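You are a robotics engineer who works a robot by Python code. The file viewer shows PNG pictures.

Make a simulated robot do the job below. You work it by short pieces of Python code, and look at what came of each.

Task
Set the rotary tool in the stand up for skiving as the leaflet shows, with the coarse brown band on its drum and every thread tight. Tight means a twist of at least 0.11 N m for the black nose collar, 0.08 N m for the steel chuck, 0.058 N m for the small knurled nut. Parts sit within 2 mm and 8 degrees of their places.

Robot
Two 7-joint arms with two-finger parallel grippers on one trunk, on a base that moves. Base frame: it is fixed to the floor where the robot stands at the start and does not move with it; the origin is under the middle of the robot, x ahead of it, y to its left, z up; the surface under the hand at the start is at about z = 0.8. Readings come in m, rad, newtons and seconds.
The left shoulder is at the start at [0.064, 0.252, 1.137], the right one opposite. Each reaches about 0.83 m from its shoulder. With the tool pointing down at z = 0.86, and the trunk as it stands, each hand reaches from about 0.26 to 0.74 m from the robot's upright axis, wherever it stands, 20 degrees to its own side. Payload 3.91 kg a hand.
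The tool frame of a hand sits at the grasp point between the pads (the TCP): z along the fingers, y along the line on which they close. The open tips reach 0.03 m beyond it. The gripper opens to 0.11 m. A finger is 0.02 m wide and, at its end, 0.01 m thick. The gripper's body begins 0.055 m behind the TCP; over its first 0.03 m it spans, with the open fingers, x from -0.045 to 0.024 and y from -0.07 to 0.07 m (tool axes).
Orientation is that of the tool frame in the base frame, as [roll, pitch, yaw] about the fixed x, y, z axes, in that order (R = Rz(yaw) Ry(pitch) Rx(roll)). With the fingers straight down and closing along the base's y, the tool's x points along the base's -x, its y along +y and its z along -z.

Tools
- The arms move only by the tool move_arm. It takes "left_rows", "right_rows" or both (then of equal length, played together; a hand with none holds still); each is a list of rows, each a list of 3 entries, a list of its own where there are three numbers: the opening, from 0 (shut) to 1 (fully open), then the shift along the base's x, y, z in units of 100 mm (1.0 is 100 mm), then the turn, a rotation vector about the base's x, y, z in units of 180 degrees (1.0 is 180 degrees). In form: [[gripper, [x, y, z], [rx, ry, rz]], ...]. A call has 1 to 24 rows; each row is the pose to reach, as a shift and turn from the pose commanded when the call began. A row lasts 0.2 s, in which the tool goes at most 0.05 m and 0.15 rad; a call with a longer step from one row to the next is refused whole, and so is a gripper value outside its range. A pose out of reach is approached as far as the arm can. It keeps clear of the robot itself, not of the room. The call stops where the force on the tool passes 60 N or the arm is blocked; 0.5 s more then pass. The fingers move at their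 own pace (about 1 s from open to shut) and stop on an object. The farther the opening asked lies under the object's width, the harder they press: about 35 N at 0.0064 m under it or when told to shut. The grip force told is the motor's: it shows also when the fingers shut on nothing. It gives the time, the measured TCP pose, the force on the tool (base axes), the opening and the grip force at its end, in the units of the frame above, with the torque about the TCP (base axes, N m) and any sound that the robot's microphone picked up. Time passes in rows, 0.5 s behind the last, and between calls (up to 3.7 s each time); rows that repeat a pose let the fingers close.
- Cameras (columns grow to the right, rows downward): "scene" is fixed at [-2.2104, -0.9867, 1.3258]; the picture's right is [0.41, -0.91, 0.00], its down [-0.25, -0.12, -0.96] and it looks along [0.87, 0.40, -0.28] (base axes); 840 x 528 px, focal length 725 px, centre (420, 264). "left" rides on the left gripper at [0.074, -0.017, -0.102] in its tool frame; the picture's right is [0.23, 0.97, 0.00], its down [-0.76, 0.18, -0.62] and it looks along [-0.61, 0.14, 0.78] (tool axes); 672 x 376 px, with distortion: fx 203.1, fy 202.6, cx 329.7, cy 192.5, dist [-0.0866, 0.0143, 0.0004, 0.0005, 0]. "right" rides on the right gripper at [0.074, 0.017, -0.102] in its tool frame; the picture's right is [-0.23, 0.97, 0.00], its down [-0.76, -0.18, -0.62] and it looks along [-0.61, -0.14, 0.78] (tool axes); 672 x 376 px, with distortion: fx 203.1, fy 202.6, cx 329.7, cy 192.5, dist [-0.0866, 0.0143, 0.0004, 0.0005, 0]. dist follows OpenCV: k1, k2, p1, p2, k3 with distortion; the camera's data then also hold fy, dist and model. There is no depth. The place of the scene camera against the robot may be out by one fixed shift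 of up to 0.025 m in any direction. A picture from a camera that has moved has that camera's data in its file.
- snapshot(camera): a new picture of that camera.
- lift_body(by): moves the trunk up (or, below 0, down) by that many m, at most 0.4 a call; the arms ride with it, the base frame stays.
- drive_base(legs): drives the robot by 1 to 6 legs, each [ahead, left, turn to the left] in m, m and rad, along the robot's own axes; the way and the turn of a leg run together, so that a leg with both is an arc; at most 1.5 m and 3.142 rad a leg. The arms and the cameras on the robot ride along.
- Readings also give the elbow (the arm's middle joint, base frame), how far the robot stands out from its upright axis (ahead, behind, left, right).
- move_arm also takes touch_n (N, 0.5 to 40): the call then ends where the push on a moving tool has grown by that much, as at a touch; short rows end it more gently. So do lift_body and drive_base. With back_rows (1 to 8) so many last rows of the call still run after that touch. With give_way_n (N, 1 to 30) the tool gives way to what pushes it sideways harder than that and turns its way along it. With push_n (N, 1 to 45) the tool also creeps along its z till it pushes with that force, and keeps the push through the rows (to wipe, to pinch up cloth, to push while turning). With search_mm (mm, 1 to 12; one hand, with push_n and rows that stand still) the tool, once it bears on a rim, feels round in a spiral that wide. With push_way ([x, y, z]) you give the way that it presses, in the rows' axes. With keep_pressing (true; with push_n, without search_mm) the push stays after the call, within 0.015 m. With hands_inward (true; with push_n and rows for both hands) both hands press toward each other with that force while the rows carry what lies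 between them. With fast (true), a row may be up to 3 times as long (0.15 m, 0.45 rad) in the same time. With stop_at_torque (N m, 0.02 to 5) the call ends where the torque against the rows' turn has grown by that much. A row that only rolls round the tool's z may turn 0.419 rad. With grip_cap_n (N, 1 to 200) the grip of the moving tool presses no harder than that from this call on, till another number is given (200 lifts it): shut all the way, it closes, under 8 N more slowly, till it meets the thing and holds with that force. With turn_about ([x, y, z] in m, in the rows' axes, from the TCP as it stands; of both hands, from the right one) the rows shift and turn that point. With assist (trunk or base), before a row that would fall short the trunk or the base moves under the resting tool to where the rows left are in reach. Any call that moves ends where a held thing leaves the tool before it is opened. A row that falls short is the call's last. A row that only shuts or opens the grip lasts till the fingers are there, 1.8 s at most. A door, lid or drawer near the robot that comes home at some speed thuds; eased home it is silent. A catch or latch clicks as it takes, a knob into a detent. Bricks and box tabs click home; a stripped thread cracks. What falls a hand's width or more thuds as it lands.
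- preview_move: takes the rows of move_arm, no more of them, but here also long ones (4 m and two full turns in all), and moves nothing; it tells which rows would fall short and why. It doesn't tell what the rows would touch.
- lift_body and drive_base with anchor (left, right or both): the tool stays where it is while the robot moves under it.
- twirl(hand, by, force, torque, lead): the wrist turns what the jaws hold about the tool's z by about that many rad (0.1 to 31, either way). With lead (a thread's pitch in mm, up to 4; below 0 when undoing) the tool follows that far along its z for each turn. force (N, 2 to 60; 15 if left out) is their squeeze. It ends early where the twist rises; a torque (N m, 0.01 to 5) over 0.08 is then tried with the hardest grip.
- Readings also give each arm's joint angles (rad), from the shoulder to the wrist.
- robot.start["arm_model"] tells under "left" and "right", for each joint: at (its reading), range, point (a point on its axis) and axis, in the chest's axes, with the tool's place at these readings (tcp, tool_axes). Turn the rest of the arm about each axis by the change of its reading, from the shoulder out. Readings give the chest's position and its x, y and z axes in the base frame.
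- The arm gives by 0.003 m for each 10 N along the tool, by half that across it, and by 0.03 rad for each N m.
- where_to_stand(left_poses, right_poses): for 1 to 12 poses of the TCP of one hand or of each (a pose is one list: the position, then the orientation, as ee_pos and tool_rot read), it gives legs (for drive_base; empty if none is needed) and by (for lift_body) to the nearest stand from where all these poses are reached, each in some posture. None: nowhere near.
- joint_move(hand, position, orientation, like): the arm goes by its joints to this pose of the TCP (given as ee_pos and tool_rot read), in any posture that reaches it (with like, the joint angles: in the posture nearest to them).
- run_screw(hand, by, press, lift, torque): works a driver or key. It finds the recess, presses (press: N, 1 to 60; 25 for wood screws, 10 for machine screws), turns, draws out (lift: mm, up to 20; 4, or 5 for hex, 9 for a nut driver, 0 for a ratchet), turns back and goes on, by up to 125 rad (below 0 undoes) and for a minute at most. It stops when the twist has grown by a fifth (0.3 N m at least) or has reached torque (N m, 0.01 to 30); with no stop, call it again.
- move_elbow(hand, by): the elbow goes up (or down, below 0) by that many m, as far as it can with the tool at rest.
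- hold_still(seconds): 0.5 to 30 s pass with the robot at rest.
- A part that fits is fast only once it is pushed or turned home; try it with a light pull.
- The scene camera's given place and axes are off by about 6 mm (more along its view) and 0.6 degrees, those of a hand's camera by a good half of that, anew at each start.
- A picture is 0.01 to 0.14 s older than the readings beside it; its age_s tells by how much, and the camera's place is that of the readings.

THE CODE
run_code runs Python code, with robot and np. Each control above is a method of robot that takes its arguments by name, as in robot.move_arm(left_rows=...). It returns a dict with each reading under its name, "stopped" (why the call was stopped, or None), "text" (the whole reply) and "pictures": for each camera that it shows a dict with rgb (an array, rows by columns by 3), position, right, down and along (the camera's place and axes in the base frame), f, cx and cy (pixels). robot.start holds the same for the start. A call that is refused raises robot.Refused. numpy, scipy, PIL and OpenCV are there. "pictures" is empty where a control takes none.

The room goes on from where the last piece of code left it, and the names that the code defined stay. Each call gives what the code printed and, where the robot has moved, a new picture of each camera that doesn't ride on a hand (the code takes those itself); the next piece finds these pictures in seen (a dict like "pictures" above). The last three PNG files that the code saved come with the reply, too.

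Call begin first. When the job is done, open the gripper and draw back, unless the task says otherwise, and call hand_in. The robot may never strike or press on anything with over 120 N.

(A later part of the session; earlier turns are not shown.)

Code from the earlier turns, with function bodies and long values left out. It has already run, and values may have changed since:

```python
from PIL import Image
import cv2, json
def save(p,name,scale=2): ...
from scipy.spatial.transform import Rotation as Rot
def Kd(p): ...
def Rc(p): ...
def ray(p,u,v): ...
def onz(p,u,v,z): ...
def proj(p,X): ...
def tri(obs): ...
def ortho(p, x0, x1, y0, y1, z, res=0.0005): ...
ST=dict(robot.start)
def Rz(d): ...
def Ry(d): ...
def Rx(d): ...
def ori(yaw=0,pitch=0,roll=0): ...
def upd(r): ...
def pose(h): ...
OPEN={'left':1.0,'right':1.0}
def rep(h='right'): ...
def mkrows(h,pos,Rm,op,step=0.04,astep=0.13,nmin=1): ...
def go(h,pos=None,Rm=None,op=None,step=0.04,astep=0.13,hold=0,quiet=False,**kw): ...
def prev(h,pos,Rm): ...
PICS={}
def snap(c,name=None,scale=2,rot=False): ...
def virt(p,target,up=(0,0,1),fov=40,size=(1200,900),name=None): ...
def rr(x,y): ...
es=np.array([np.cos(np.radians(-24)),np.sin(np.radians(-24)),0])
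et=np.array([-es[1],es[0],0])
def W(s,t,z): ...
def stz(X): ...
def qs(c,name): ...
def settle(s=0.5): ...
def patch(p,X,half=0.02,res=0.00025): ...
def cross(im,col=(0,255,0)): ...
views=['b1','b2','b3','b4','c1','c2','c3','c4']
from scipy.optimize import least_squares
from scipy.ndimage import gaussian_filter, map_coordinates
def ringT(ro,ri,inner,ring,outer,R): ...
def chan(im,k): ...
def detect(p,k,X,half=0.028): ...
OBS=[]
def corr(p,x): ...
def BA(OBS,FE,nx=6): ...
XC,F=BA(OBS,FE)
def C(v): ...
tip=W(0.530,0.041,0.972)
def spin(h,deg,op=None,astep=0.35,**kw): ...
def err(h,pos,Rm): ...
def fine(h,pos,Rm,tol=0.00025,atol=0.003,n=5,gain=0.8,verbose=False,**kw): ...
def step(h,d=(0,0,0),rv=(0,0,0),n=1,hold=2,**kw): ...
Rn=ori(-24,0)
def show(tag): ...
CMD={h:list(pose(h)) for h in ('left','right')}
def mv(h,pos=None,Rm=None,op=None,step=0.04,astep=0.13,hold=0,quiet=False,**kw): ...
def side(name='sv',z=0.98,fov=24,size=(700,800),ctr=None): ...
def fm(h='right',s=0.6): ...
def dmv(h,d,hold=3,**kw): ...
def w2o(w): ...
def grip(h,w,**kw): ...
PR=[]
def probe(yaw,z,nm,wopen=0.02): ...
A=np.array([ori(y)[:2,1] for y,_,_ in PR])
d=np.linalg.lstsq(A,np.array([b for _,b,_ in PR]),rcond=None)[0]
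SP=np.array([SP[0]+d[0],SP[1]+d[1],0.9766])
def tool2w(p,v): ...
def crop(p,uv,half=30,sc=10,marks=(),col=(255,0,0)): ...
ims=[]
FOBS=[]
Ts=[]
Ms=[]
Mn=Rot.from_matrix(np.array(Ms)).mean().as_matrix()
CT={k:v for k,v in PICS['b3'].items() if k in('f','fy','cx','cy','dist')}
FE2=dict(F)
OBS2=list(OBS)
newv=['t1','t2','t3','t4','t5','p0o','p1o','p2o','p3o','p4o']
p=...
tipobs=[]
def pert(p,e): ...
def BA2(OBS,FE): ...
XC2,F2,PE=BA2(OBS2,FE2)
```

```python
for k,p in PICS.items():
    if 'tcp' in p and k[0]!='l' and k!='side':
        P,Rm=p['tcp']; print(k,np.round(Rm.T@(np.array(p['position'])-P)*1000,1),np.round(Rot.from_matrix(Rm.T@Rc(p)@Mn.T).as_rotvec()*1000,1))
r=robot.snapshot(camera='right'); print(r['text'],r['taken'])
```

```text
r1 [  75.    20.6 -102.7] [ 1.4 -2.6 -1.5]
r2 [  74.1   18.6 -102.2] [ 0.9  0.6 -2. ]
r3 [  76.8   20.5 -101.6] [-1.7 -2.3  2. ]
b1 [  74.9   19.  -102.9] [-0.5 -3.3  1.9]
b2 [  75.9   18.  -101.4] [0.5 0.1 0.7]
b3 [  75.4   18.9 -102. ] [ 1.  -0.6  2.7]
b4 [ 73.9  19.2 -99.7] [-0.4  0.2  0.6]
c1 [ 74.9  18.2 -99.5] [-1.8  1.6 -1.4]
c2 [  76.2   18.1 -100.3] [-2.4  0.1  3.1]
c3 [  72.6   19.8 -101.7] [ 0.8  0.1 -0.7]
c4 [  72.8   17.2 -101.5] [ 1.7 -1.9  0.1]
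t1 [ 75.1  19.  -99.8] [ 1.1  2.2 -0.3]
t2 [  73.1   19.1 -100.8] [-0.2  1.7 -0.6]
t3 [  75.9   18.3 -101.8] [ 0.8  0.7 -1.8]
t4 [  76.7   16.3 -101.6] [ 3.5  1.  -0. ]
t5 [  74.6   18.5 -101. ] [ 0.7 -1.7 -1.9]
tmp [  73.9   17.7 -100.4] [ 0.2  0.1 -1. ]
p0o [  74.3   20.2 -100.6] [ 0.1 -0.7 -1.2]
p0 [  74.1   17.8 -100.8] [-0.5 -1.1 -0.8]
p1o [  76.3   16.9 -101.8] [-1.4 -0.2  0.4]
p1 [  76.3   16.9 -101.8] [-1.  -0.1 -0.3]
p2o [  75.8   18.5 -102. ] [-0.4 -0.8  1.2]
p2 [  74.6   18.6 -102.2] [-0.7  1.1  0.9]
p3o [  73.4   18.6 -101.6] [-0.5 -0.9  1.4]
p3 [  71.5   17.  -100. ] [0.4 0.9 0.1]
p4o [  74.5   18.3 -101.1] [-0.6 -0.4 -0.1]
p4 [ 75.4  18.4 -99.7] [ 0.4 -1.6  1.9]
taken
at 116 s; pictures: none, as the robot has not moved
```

```python
keys=[k for k,p in PICS.items() if 'tcp' in p and k[0]!='l' and k!='side']
A=np.vstack([np.hstack([PICS[k]['tcp'][1],np.eye(3)]) for k in keys]+[np.hstack([np.eye(3),np.zeros((3,3))])*0.7])
b=np.concatenate([np.array(PICS[k]['position'])-PICS[k]['tcp'][0] for k in keys]+[np.array([0.074,0.017,-0.102])*0.7])
sol=np.linalg.lstsq(A,b,rcond=None)[0]; print(sol*1000,(A@sol-b).reshape(-1,3).std(0)*1000)
CN,BOFF=sol[:3],sol[3:]
CT['position']=CN
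def unify(p):
    if 'raw' in p: return p
    P,Rm=p['tcp']; p['raw']=np.array(p['position'])
    p['position']=0.5*(p['raw']-BOFF)+0.5*(P+Rm@CN)
    M=Rot.from_matrix(np.array([Rc(p),Rm@Mn])).mean().as_matrix(); p['right'],p['down'],p['along']=M.T
    return p
for k in keys: unify(PICS[k])
XC=XC2
XC3,F3,PE=BA2(OBS2,F2)
```

```text
[  74.2919   17.0049 -102.5828    0.6563    1.8353   -1.4433] [0.6876 0.7901 0.9023]
x [ 2.4308 -5.0547 -3.4807 -2.5399 -3.8231 -1.0939 -0.144 ] sd [0.2671 0.2683 0.4967 1.3862 1.2489 1.5122 0.2218] rms 0.4050918287435569
tip [-0.058  -0.0479  0.7011 -0.032  -0.1088 -0.1658 -0.467  -0.2126] fing [-0.5386 -0.2114 -1.0441  0.5071  0.4548  0.5443  0.0993 -0.3527 -0.1046  1.3679  1.093  -0.3867  0.9113  0.7825]
pose noise [0.2279 0.3813 0.263  0.8375 0.6014 0.6281]
bolt [ 0.5315 -0.2332  0.8123] [0.5804 0.0032 0.8123] [0.2228 0.2166 0.5734]
bolt1 [ 0.4724 -0.123   0.8127] [0.4816 0.0798 0.8127] [0.2882 0.2533 0.5937]
bolt2 [ 0.4415 -0.1945  0.8127] [0.4825 0.0019 0.8127] [0.2352 0.2305 0.5287]
bolt3 [ 0.5622 -0.1617  0.812 ] [0.5794 0.0809 0.812 ] [0.2861 0.266  0.7893]
chuck [ 0.5604 -0.3579  0.8295] [ 0.6575 -0.099   0.8295] [0.3086 0.2868 0.622 ]
collar [ 0.5778 -0.3175  0.8154] [ 0.657  -0.055   0.8154] [0.3179 0.266  0.6555]
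flange [ 0.5226 -0.2936  0.8292] [ 0.5969 -0.0557  0.8292] [0.2453 0.2192 0.7483]
grey [ 0.3863 -0.2827  0.823 ] [ 0.4679 -0.1011  0.823 ] [0.2512 0.2817 0.5454]
nut [ 0.4631 -0.2676  0.8142] [ 0.5319 -0.0561  0.8142] [0.2053 0.2129 0.5314]
washer [ 0.5393 -0.3254  0.8066] [ 0.625  -0.0779  0.8066] [0.2567 0.2461 0.6291]
at 116 s; pictures: none, as the robot has not moved
```

```python
XC=XC3; F=F3
def look(name):
    p=unify(qs('right',name)); return corr(p,XC)
def circ(c,r,n=36): 
    a=np.linspace(0,2*np.pi,n,endpoint=False); return np.array(c)+r*np.stack([np.cos(a),np.sin(a),0*a],1)
def handview(p,name='h',marks=None,half=45,sc=10,ctr=(0,0,0.03)):
    im=crop(p,proj(p,tool2w(p,ctr)),half,sc,marks=() if marks is None else np.atleast_2d(proj(p,marks)))
    if name: Image.fromarray(im).save(name+'.png')
    return im
col=F['collar']
grip('right',0.040,grip_cap_n=200)
mv('right',[col[0],col[1],1.04],Rn)
mv('right',[col[0],col[1],0.875],Rn,hold=2)
p=look('k1')
Y,sc=detect(p,'collar',col); print((Y-col)*1000,sc)
handview(p,marks=np.vstack([circ(col,0.0145),circ(col,0.0095),circ([col[0],col[1],0.8045],0.0145)]));
```

```text
right t 118.1 p [ 0.5783 -0.3183  1.042 ] rot [-3.14  -0.002  2.724] F [0.4, 0.1, 0.9] T [0.0, 0.01, 0.01] open 0.0403 gf 0.0 stop None
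right t 119.6 p [ 0.5765 -0.3182  0.8754] rot [-3.138  0.001  2.723] F [0.3, -0.3, -0.1] T [0.04, 0.01, 0.01] open 0.0403 gf 0.0 stop None
[-0.4684 -0.8163  0.    ] 0.8756204
at 120 s; pictures: scene, h.png
```

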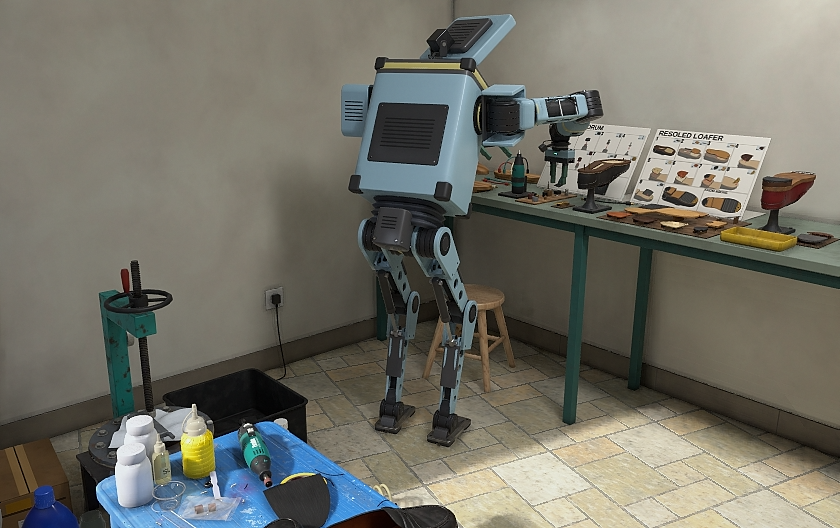

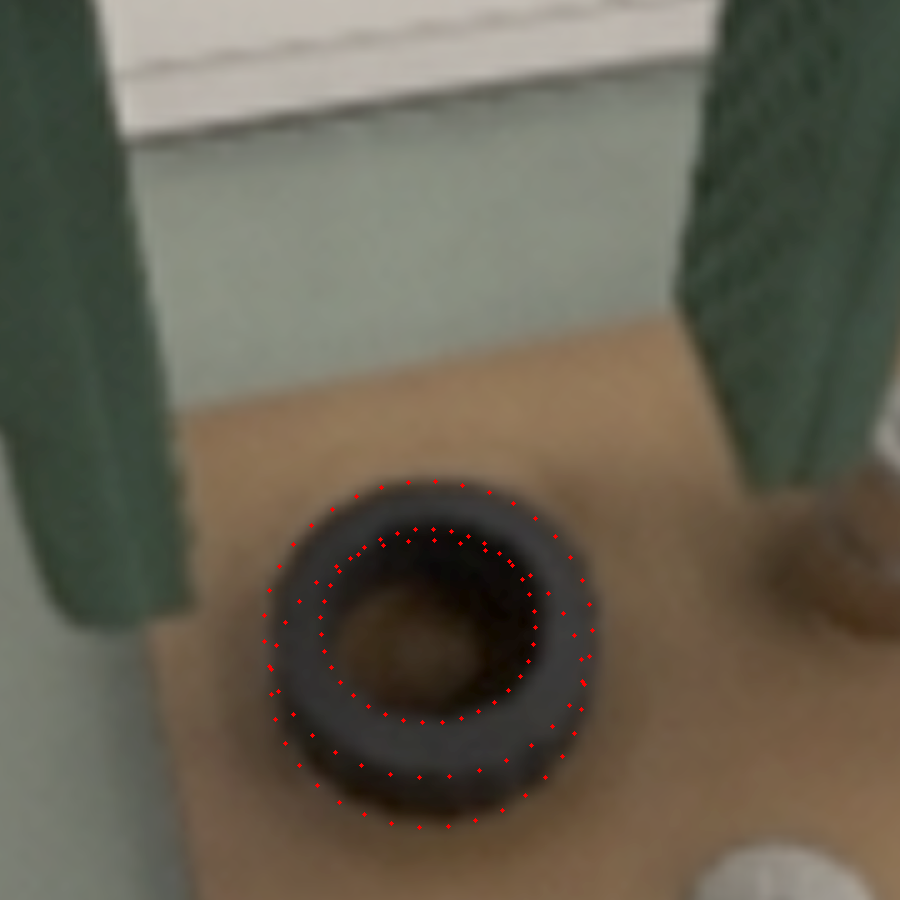

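```python
def touch(h,dz,n=2.0,stp=0.001,**kw):
    p0,Rm=CMD[h][0].copy(),CMD[h][1].copy()
    r=mv(h,p0+[0,0,dz],None,step=stp,touch_n=n,quiet=True,**kw)
    if r['stopped']:
        CMD[h]=[np.array([p0[0],p0[1],pose(h)[0][2]]),Rm]
    f=fm(h); print('touch: meas',np.round(pose(h)[0]*1000,1),'F',f,r['stopped'])
    return r
mv('right',[col[0]-0.0002,col[1]-0.0004,0.842],Rn,step=0.01,hold=1)
touch('right',-0.012,2.5)
p=look('k2')
handview(p,marks=np.vstack([circ(col,0.0145),circ(col,0.0095),circ([col[0],col[1],0.8045],0.0145)]));
```

```text
right t 120.9 p [ 0.578  -0.3187  0.8435] rot [-3.138  0.001  2.723] F [0.0, 0.0, 0.0] T [-0.01, 0.0, -0.04] open 0.0403 gf 0.1 stop None
touch: meas [ 577.5 -318.3  835.6] F [-0.42 -0.2   0.2 ] stopped in row 9 (right hand): the force on the tool changed by as much as was asked; the commanded pose now lies on the row's line, as far along as the tool got
at 124 s; pictures: scene, h.png
```

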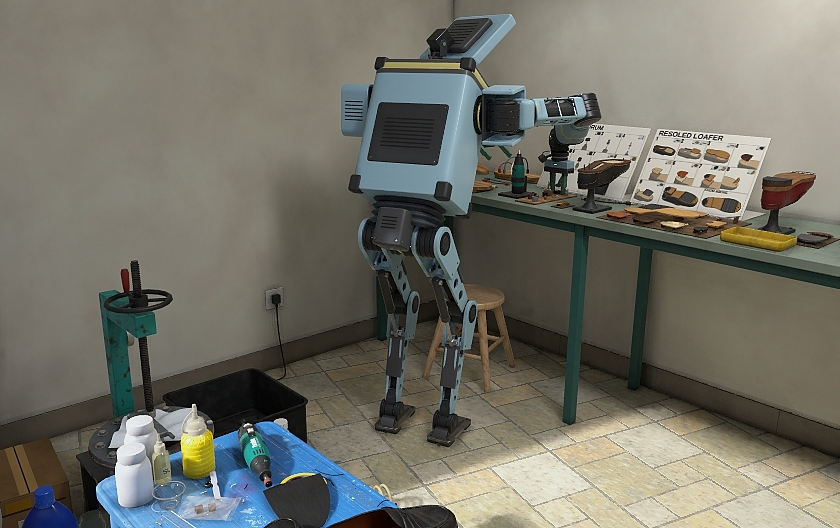

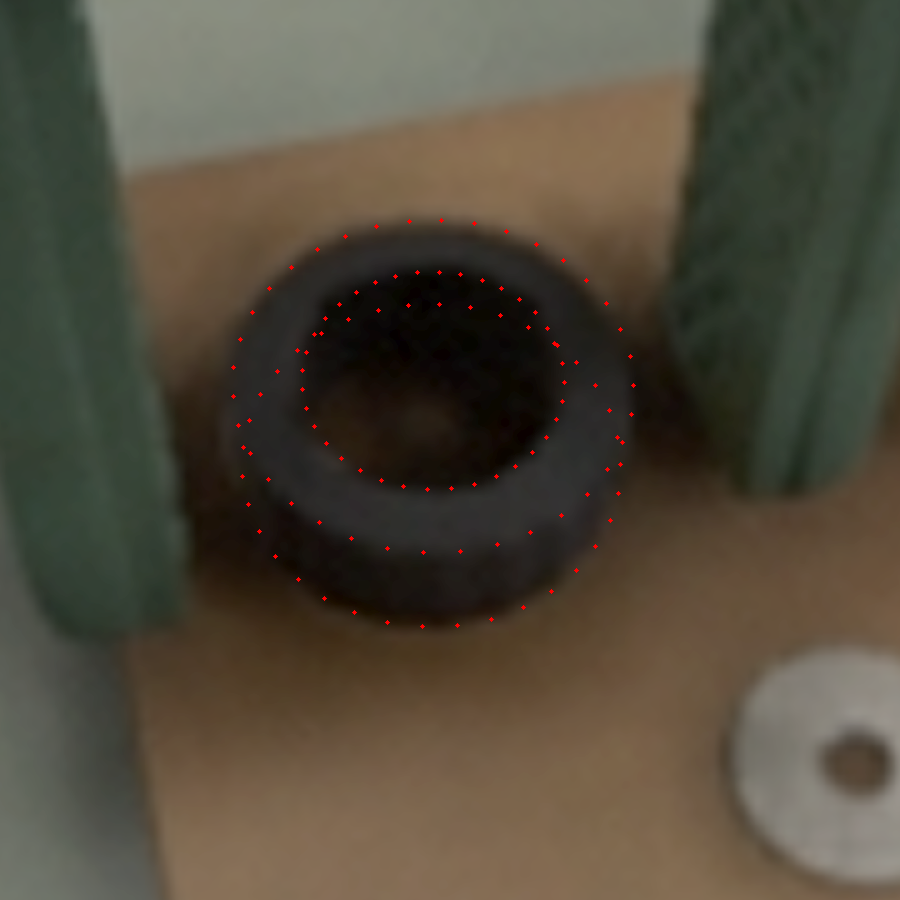

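```python
dmv('right',(0,0,0.0012))
r=grip('right',0.0,grip_cap_n=20); rep()
zg=pose('right')[0][2]; p0=look('k3')
mv('right',CMD['right'][0]+[0,0,0.03],step=0.01,hold=1)
p=look('k4')
def CTc(p):
    q=corr(CT,XC); q['rgb']=p['rgb']; return q
def held(p,rings,dx=0,dy=0,name='h',half=40):
    q=CTc(p); m=np.vstack([circ((dx,dy,z),r) for r,z in rings])
    im=crop(q,proj(q,(0,0,0.03)),half,10,marks=proj(q,m))
    if name: Image.fromarray(im).save(name+'.png')
    return im
zb=zg-0.805; print('bottom at tool z',zb)
Image.fromarray(np.hstack([held(q,[(0.0147,zb-0.0105),(0.0095,zb-0.0105),(0.0147,zb)],name=None) for q in (p0,p)])).save('h.png')
```

```text
cmd [ 577.6 -317.9  836.8] meas [ 577.2 -318.6  837.2] Fm [0.33, -0.18, 0.0] T [0.03, -0.02, -0.01] open 0.0403 gf 0.1 
right t 126.0 p [ 0.5772 -0.3187  0.8372] rot [-3.138  0.001  2.723] F [0.2, 0.0, 0.1] T [-0.02, 0.0, 0.02] open 0.0287 gf 20.9 stop None
right t 127.0 p [ 0.5778 -0.3182  0.867 ] rot [-3.138  0.001  2.723] F [0.2, 0.4, 1.1] T [-0.03, -0.03, 0.01] open 0.0287 gf 20.5 stop None
bottom at tool z 0.032200000000000006
at 127 s; pictures: scene, h.png
```

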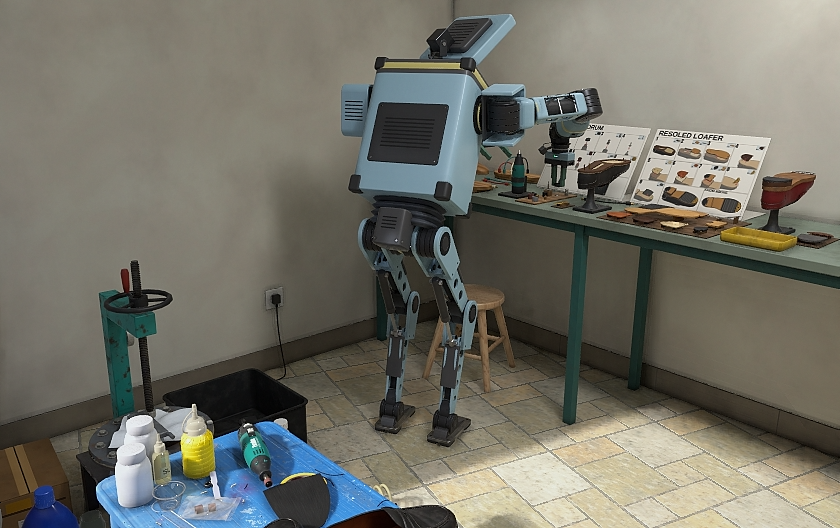

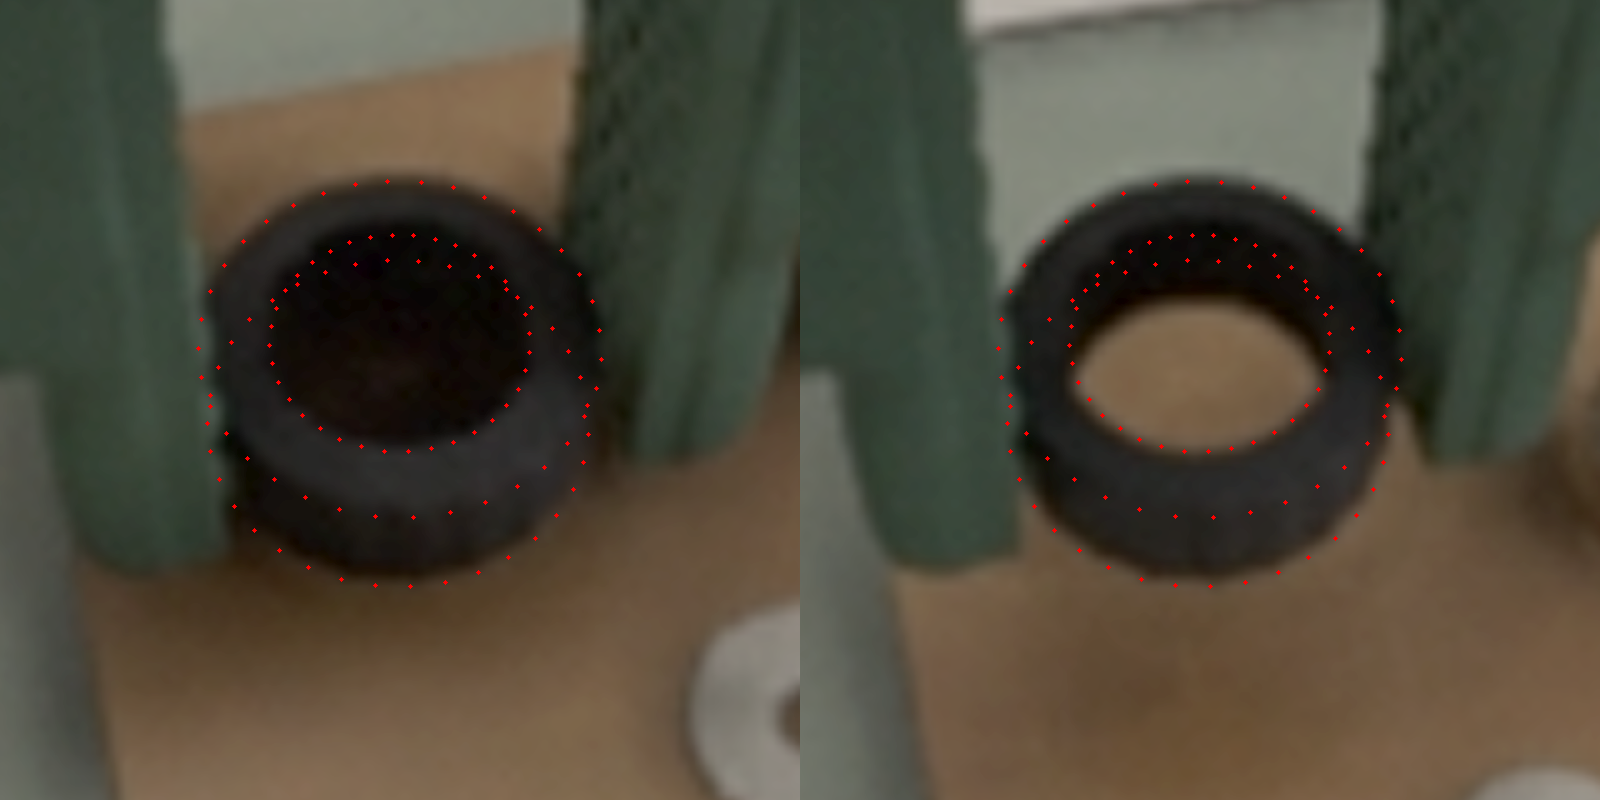

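```python
mv('right',[CMD['right'][0][0],CMD['right'][0][1],1.04],Rn,quiet=True)
tgt=SP-0.0005*es
mv('right',[tgt[0],tgt[1],1.04],Rn,quiet=True)
mv('right',[tgt[0],tgt[1],1.015],Rn,step=0.02,hold=1)
a=side(None)['rgb']
mv('right',[tgt[0],tgt[1],0.998],Rn,step=0.005,hold=1,touch_n=3)
b=side(None)['rgb']
p=look('k5')
c=handview(p,None,marks=np.vstack([circ([SP[0],SP[1],0.961],0.009),circ(SP,0.003,12)]),half=40)
Image.fromarray(np.hstack([a,b,c])).save('h.png')
```

```text
right t 130.8 p [ 0.5013 -0.1768  1.0151] rot [-3.14   0.001  2.722] F [0.5, -0.6, -0.2] T [0.01, 0.0, 0.02] open 0.0287 gf 20.3 stop None
right t 132.1 p [ 0.5014 -0.1787  0.9985] rot [-3.14  -0.001  2.722] F [-0.1, -0.5, -0.4] T [0.02, 0.0, 0.0] open 0.0287 gf 20.3 stop None
at 132 s; pictures: scene
```

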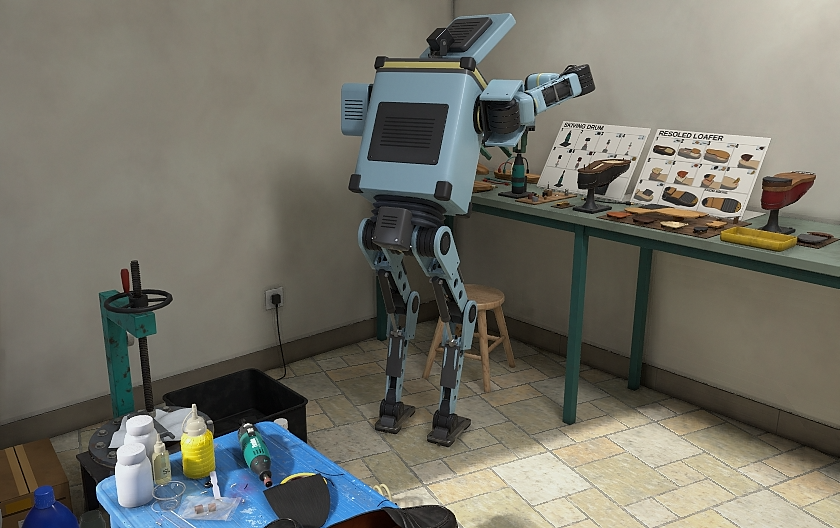

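View /workdir/runs/start0/h.png

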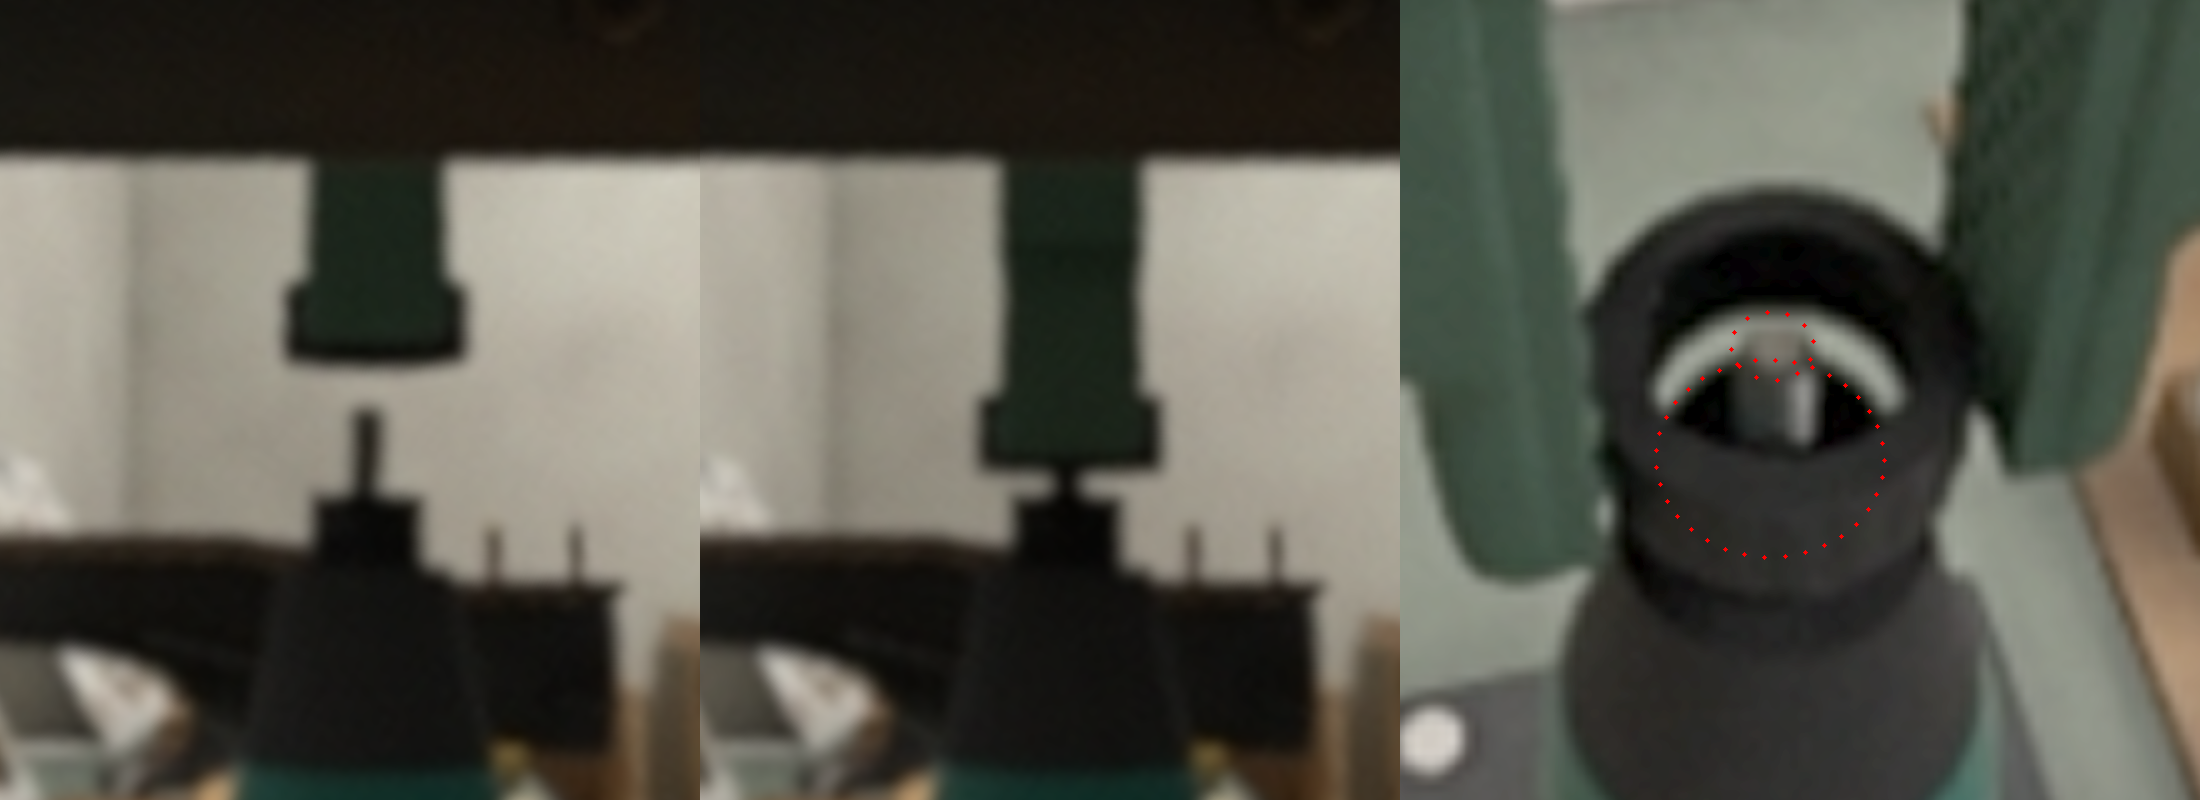

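```python
def sil(v,row,c0=367,half=130,nrow=6):
    g=v['rgb'][row-nrow:row+nrow+1].astype(float).mean((0,2)); g=gaussian_filter(g,1.5)
    lo=g[c0-8:c0+8].min(); out=[]
    for sgn in(-1,1):
        bg=np.percentile(g[min(c0,c0+sgn*half):max(c0,c0+sgn*half)],90); th=(lo+bg)/2
        i=c0
        while g[i]<th and abs(i-c0)<half: i+=sgn
        out.append(i-sgn*(g[i]-th)/(g[i]-g[i-sgn]+1e-9))
    return round((out[0]+out[1])/2,1),round(out[1]-out[0],1)
def both(marks=None,z=0.98,nm='h'):
    v=side(None,z=z); p=look('k')
    c=handview(p,None,marks=marks,half=40)
    Image.fromarray(np.hstack([v['rgb'],c])).save(nm+'.png'); return v
tgt=SP+0.0003*es+0.0003*et
mv('right',[tgt[0],tgt[1],0.9965],Rn,hold=2)
v=side(None); print(sil(v,450),sil(v,520),sil(v,330))
touch('right',-0.010,2.5)
v=both()
```

```text
right t 132.7 p [ 0.5025 -0.1787  0.9956] rot [-3.14   0.001  2.722] F [0.2, 0.0, -1.0] T [0.0, 0.02, -0.04] open 0.0287 gf 21.0 stop None
(np.float64(365.9), np.float64(183.2)) (np.float64(367.0), np.float64(104.9)) (np.float64(367.4), np.float64(136.4))
touch: meas [ 502.8 -176.6  992.7] F [-0.02 -0.75  0.14] stopped in row 6 (right hand): the force on the tool changed by as much as was asked; the commanded pose now lies on the row's line, as far along as the tool got
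at 135 s; pictures: scene, h.png
```

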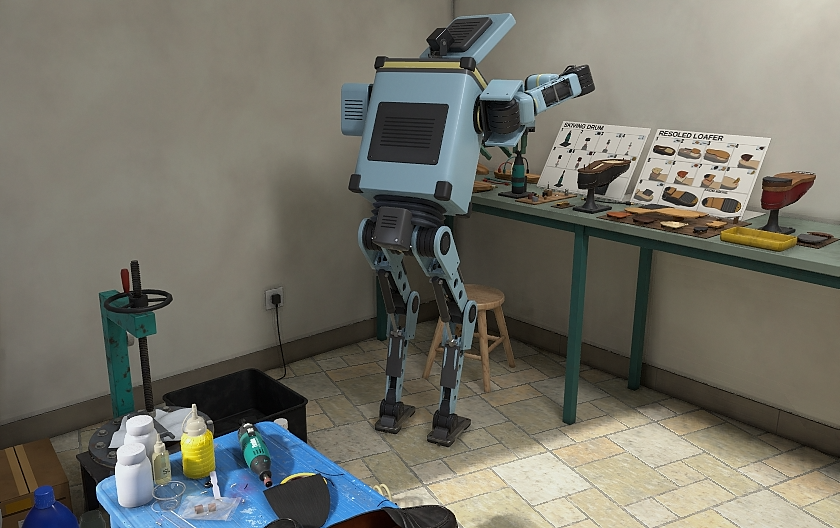

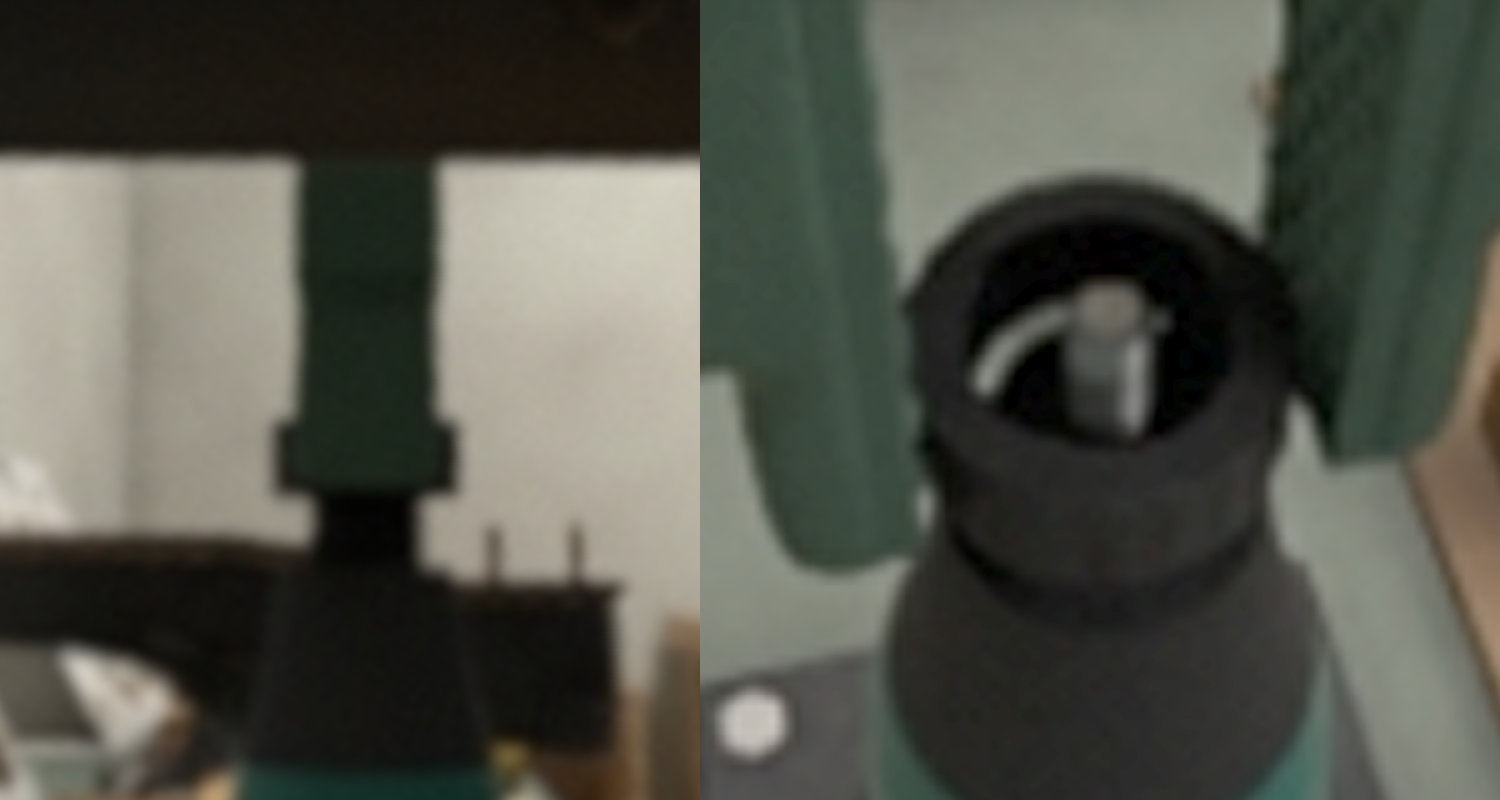

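```python
dmv('right',-0.0008*et+[0,0,0.0003])
for i in range(8):
    r=dmv('right',(0,0,-0.0006))
    if r['right_mean force'][2]>3.5: break
v=both()
```

```text
cmd [ 502.1 -177.6  992.9] meas [ 501.6 -177.3  994. ] Fm [-0.41, 0.33, 0.19] T [0.05, 0.0, 0.0] open 0.0287 gf 20.4 
cmd [ 502.1 -177.6  992.3] meas [ 501.6 -177.3  994. ] Fm [-0.18, 0.08, 0.0] T [-0.01, 0.02, 0.02] open 0.0287 gf 20.9 
cmd [ 502.1 -177.6  991.7] meas [ 502.6 -177.5  992.7] Fm [0.42, 0.75, -0.38] T [0.0, 0.04, 0.05] open 0.0287 gf 20.7 
cmd [ 502.1 -177.6  991.1] meas [ 502.4 -177.3  991.6] Fm [0.19, 0.17, 0.18] T [0.01, 0.03, 0.0] open 0.0287 gf 20.3 
cmd [ 502.1 -177.6  990.5] meas [ 502.4 -177.3  991.7] Fm [0.04, 0.39, -0.03] T [-0.03, 0.0, -0.02] open 0.0287 gf 20.4 
cmd [ 502.1 -177.6  989.9] meas [ 502.1 -177.4  989.8] Fm [-0.08, -0.05, 0.07] T [0.01, 0.0, 0.0] open 0.0287 gf 20.5 
cmd [ 502.1 -177.6  989.3] meas [ 502.5 -177.5  989.9] Fm [-0.08, 0.01, -0.34] T [0.02, 0.04, 0.01] open 0.0287 gf 20.5 
cmd [ 502.1 -177.6  988.7] meas [ 502.5 -177.5  989.9] Fm [-0.19, -0.35, 0.11] T [-0.01, -0.02, 0.03] open 0.0287 gf 21.0 
cmd [ 502.1 -177.6  988.1] meas [ 502.5 -178.   988.2] Fm [0.11, -0.07, -0.03] T [-0.01, 0.03, -0.04] open 0.0287 gf 20.5
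at 143 s; pictures: scene, h.png
```

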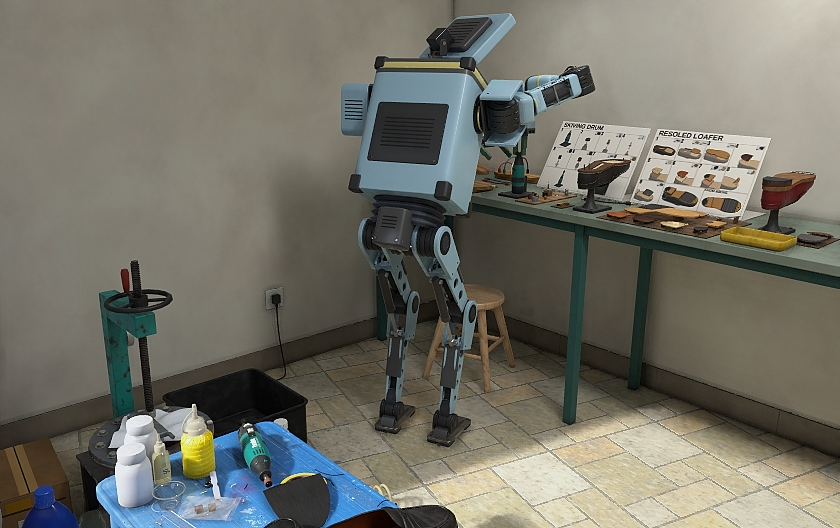

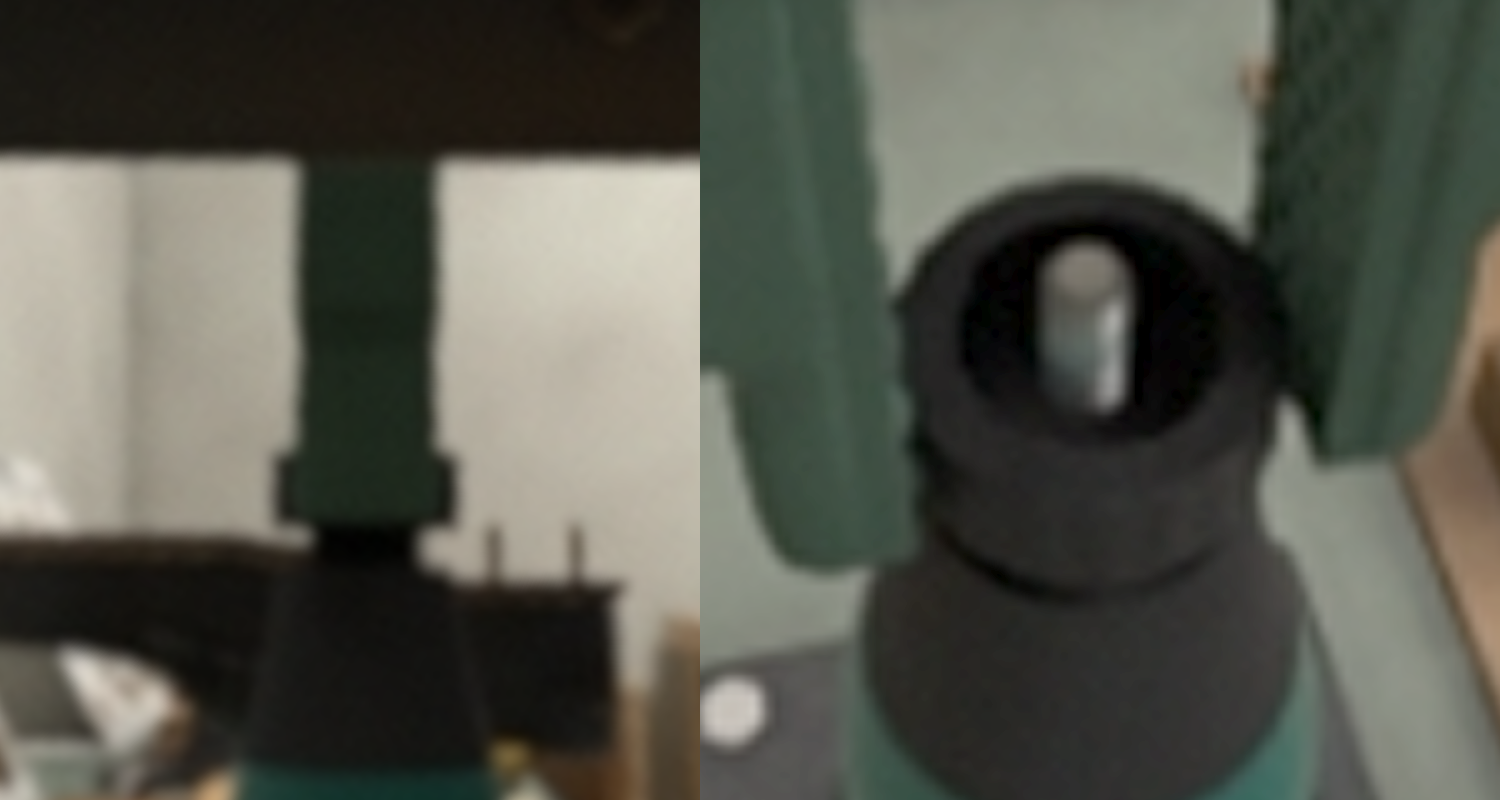

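```python
for i in range(12):
    r=dmv('right',(0,0,-0.0007))
    if r['right_mean force'][2]>3: break
v=both()
```

```text
cmd [ 502.1 -177.6  987.4] meas [ 502.5 -177.9  988.2] Fm [0.16, 0.45, 0.15] T [0.01, 0.01, -0.01] open 0.0287 gf 20.9 
cmd [ 502.1 -177.6  986.7] meas [ 502.5 -176.8  986.9] Fm [0.09, 0.58, -1.13] T [0.06, -0.01, 0.01] open 0.0287 gf 20.7 
cmd [ 502.1 -177.6  986. ] meas [ 502.5 -176.7  986.9] Fm [-0.45, 0.22, -0.4] T [0.05, 0.02, 0.01] open 0.0287 gf 20.7 
cmd [ 502.1 -177.6  985.3] meas [ 502.5 -176.7  986.9] Fm [-0.37, -0.5, 2.45] T [0.03, 0.01, 0.0] open 0.0287 gf 20.9 
cmd [ 502.1 -177.6  984.6] meas [ 502.5 -176.7  986.9] Fm [-0.04, -0.55, 4.87] T [0.01, 0.03, 0.01] open 0.0287 gf 20.3
at 148 s; pictures: scene, h.png
```

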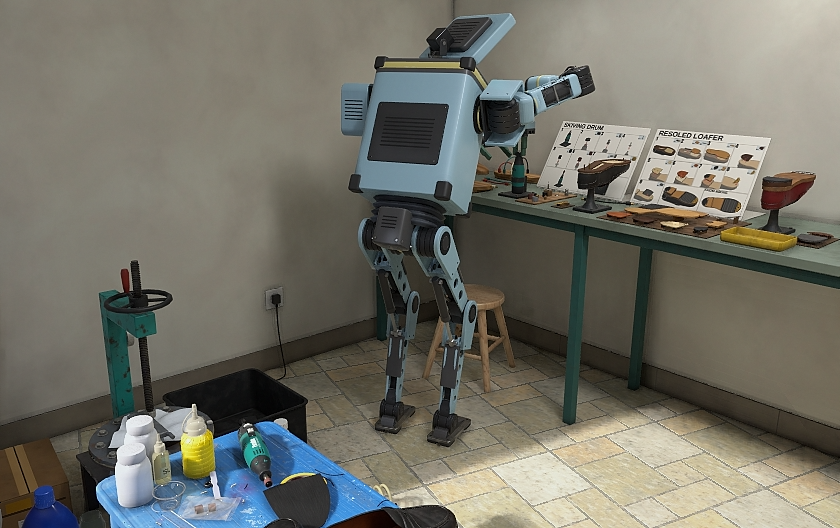

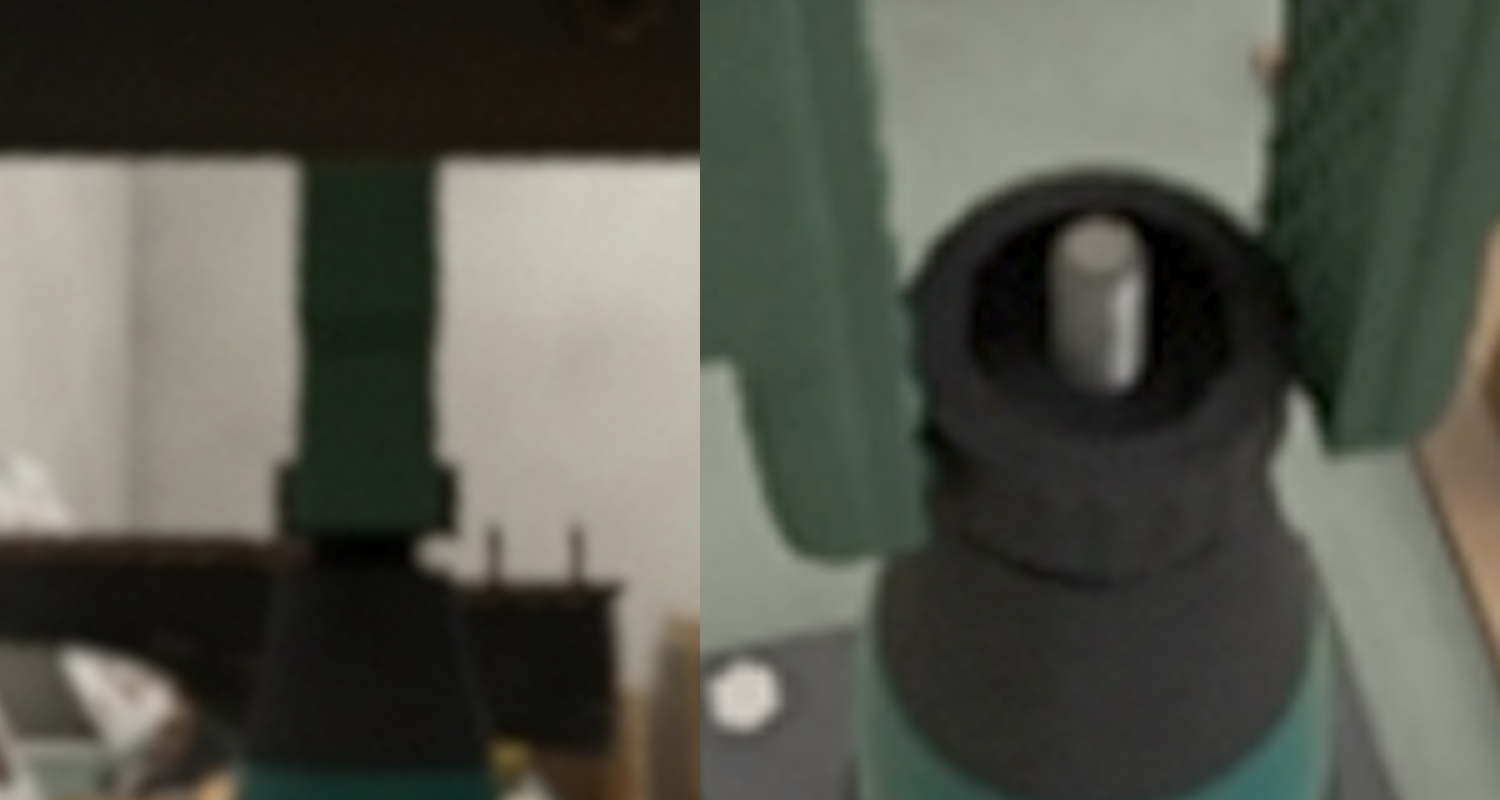

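```python
def tq(n=6,h='right'):
    T=[];Fs=[]
    for i in range(n):
        r=settle(0.5); T.append(r[h+'_torque']); Fs.append(r[h+'_mean force'])
    return np.mean(T,0),np.mean(Fs,0)
def turn(deg,lead,astep=0.15,h='right',nq=2,dz=0.0,**kw):
    # clockwise from above for deg>0, sinking by lead (mm per turn)
    p0,Ra=CMD[h][0].copy(),CMD[h][1].copy()
    a=np.radians(deg); n=int(np.ceil(abs(a)/astep)); d=np.array([0,0,-lead/1000*deg/360+dz])
    rows=[[OPEN[h],list(map(float,d*10*(i+1)/n)),[0,0,float(-a/np.pi*(i+1)/n)]] for i in range(n)]
    y0=ST[h+'_tool_rot'][2]
    r=upd(robot.move_arm(**{h+'_rows':rows},**kw)); fr=1.0
    if r['stopped']:
        ang=-Rot.from_matrix(pose(h)[1]@Ra.T).as_rotvec()[2]
        fr=float(np.clip(ang/a,0,1))
    CMD[h]=[p0+d*fr,Rz(-deg*fr)@Ra]
    T0=r[h+'_torque'][2]; txt=[l for l in r['text'].split('\n') if 'sound' in l or 'heard' in l or 'click' in l or 'crack' in l]
    T,Fm=tq(nq) if nq else (np.array(r[h+'_torque']),np.array(r[h+'_wrist_force']))
    print('turned %.1f'%(deg*fr),'cmdz %.1f'%(CMD[h][0][2]*1000),'meas',np.round(pose(h)[0]*1000,1),'F',np.round(Fm,1),'T',np.round(T,3),T0,'j7',ST[h+'_joint angles'][6],'open',ST[h+'_opening'],'gf',ST[h+'_gripper_force'],r['stopped'] or '',txt or '')
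    return r,T,Fm
for i in range(5):
    r,T,Fm=turn(45,2.0,stop_at_torque=0.08)
    if r['stopped'] or np.abs(Fm).max()>10: break
v=both()
```

```text
turned 45.0 cmdz 984.3 meas [ 502.5 -176.7  986.7] F [0.2 0.1 3.9] T [0.005 0.06  0.025] -0.02 j7 -0.888 open 0.0287 gf 20.5  
turned 45.0 cmdz 984.1 meas [ 502.6 -176.7  986.4] F [-0.  -0.2  5.2] T [0.005 0.03  0.015] 0.05 j7 -0.099 open 0.0287 gf 20.4  
turned 45.0 cmdz 983.8 meas [ 501.4 -178.5  987.7] F [-0.1 -0.5  5. ] T [-0.005  0.045  0.04 ] 0.01 j7 0.686 open 0.0287 gf 20.6  
turned 45.0 cmdz 983.6 meas [ 501.4 -178.5  987.5] F [-0.2 -0.2  5.1] T [-0.01  0.05  0.02] 0.01 j7 1.466 open 0.0287 gf 20.3  
turned 45.0 cmdz 983.3 meas [ 502.5 -178.4  985.4] F [ 0.  -0.2  5.5] T [-0.025  0.035  0.005] 0.02 j7 2.26 open 0.0287 gf 20.3
at 160 s; pictures: scene, h.png
```

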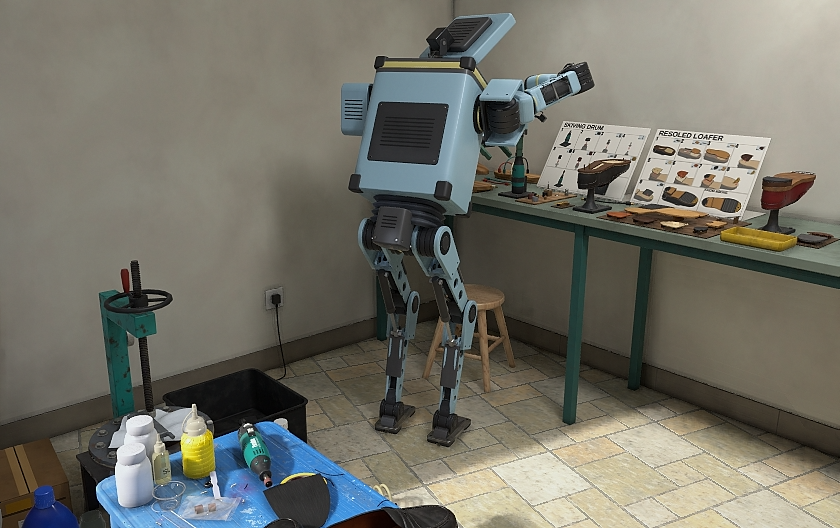

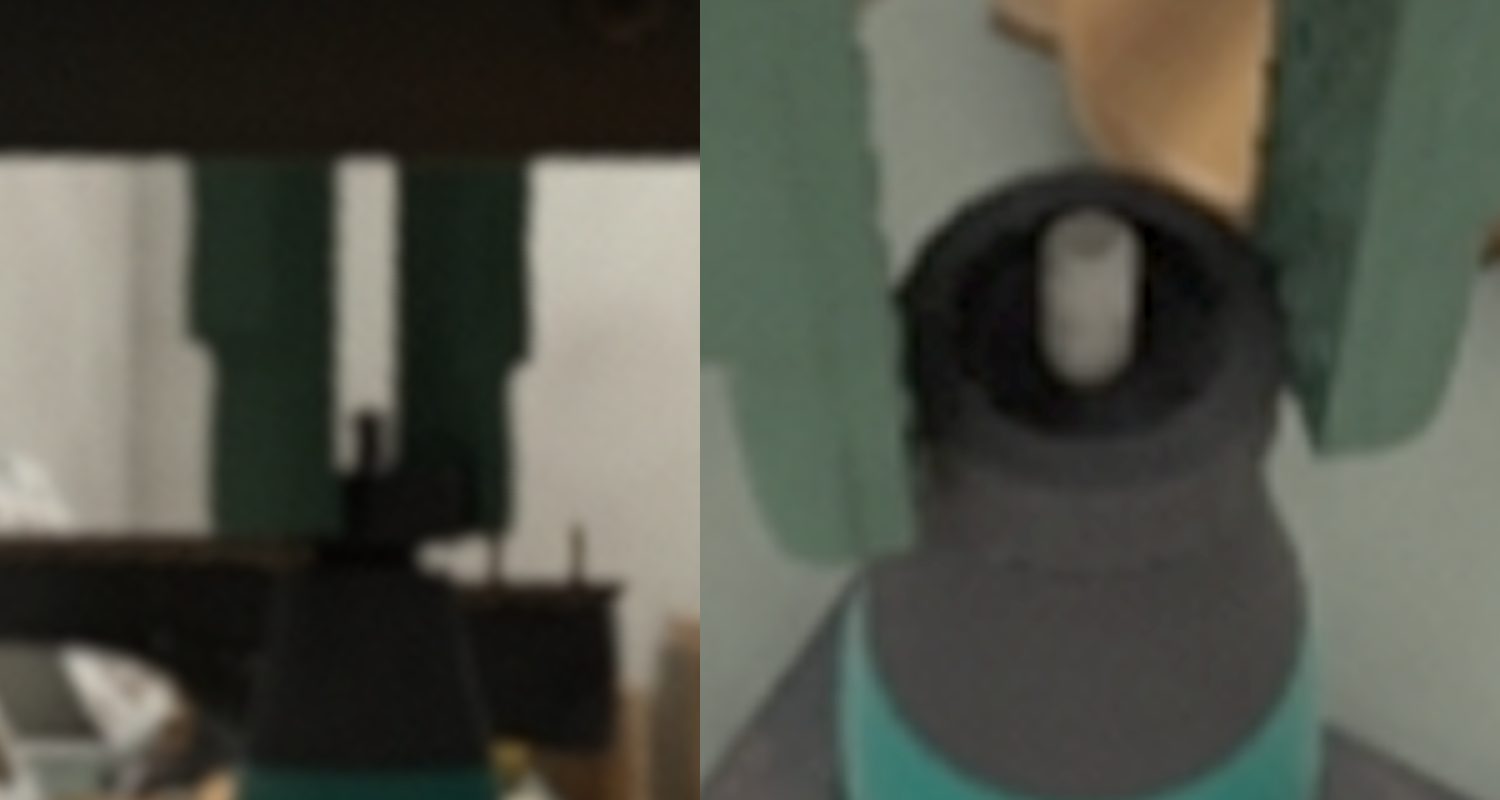

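```python
dmv('right',(0,0,0.002)); dmv('right',(0,0,0.001)); dmv('right',(0,0,0.001)); dmv('right',(0,0,-0.002))
```

```text
cmd [ 502.1 -177.6  985.3] meas [ 502.5 -178.4  985.5] Fm [0.5, 0.47, 0.66] T [-0.04, 0.01, 0.0] open 0.0287 gf 20.6 
cmd [ 502.1 -177.6  986.3] meas [ 502.5 -178.4  985.5] Fm [-0.23, 0.82, -4.63] T [0.02, -0.03, -0.02] open 0.0287 gf 20.8 
cmd [ 502.1 -177.6  987.3] meas [ 502.5 -178.4  985.5] Fm [-1.01, 0.41, -6.04] T [0.01, 0.03, -0.01] open 0.0287 gf 21.2 
cmd [ 502.1 -177.6  985.3] meas [ 502.5 -178.4  985.5] Fm [-0.87, 0.36, -3.83] T [-0.03, 0.03, -0.02] open 0.0287 gf 21.2
at 164 s; pictures: scene
```

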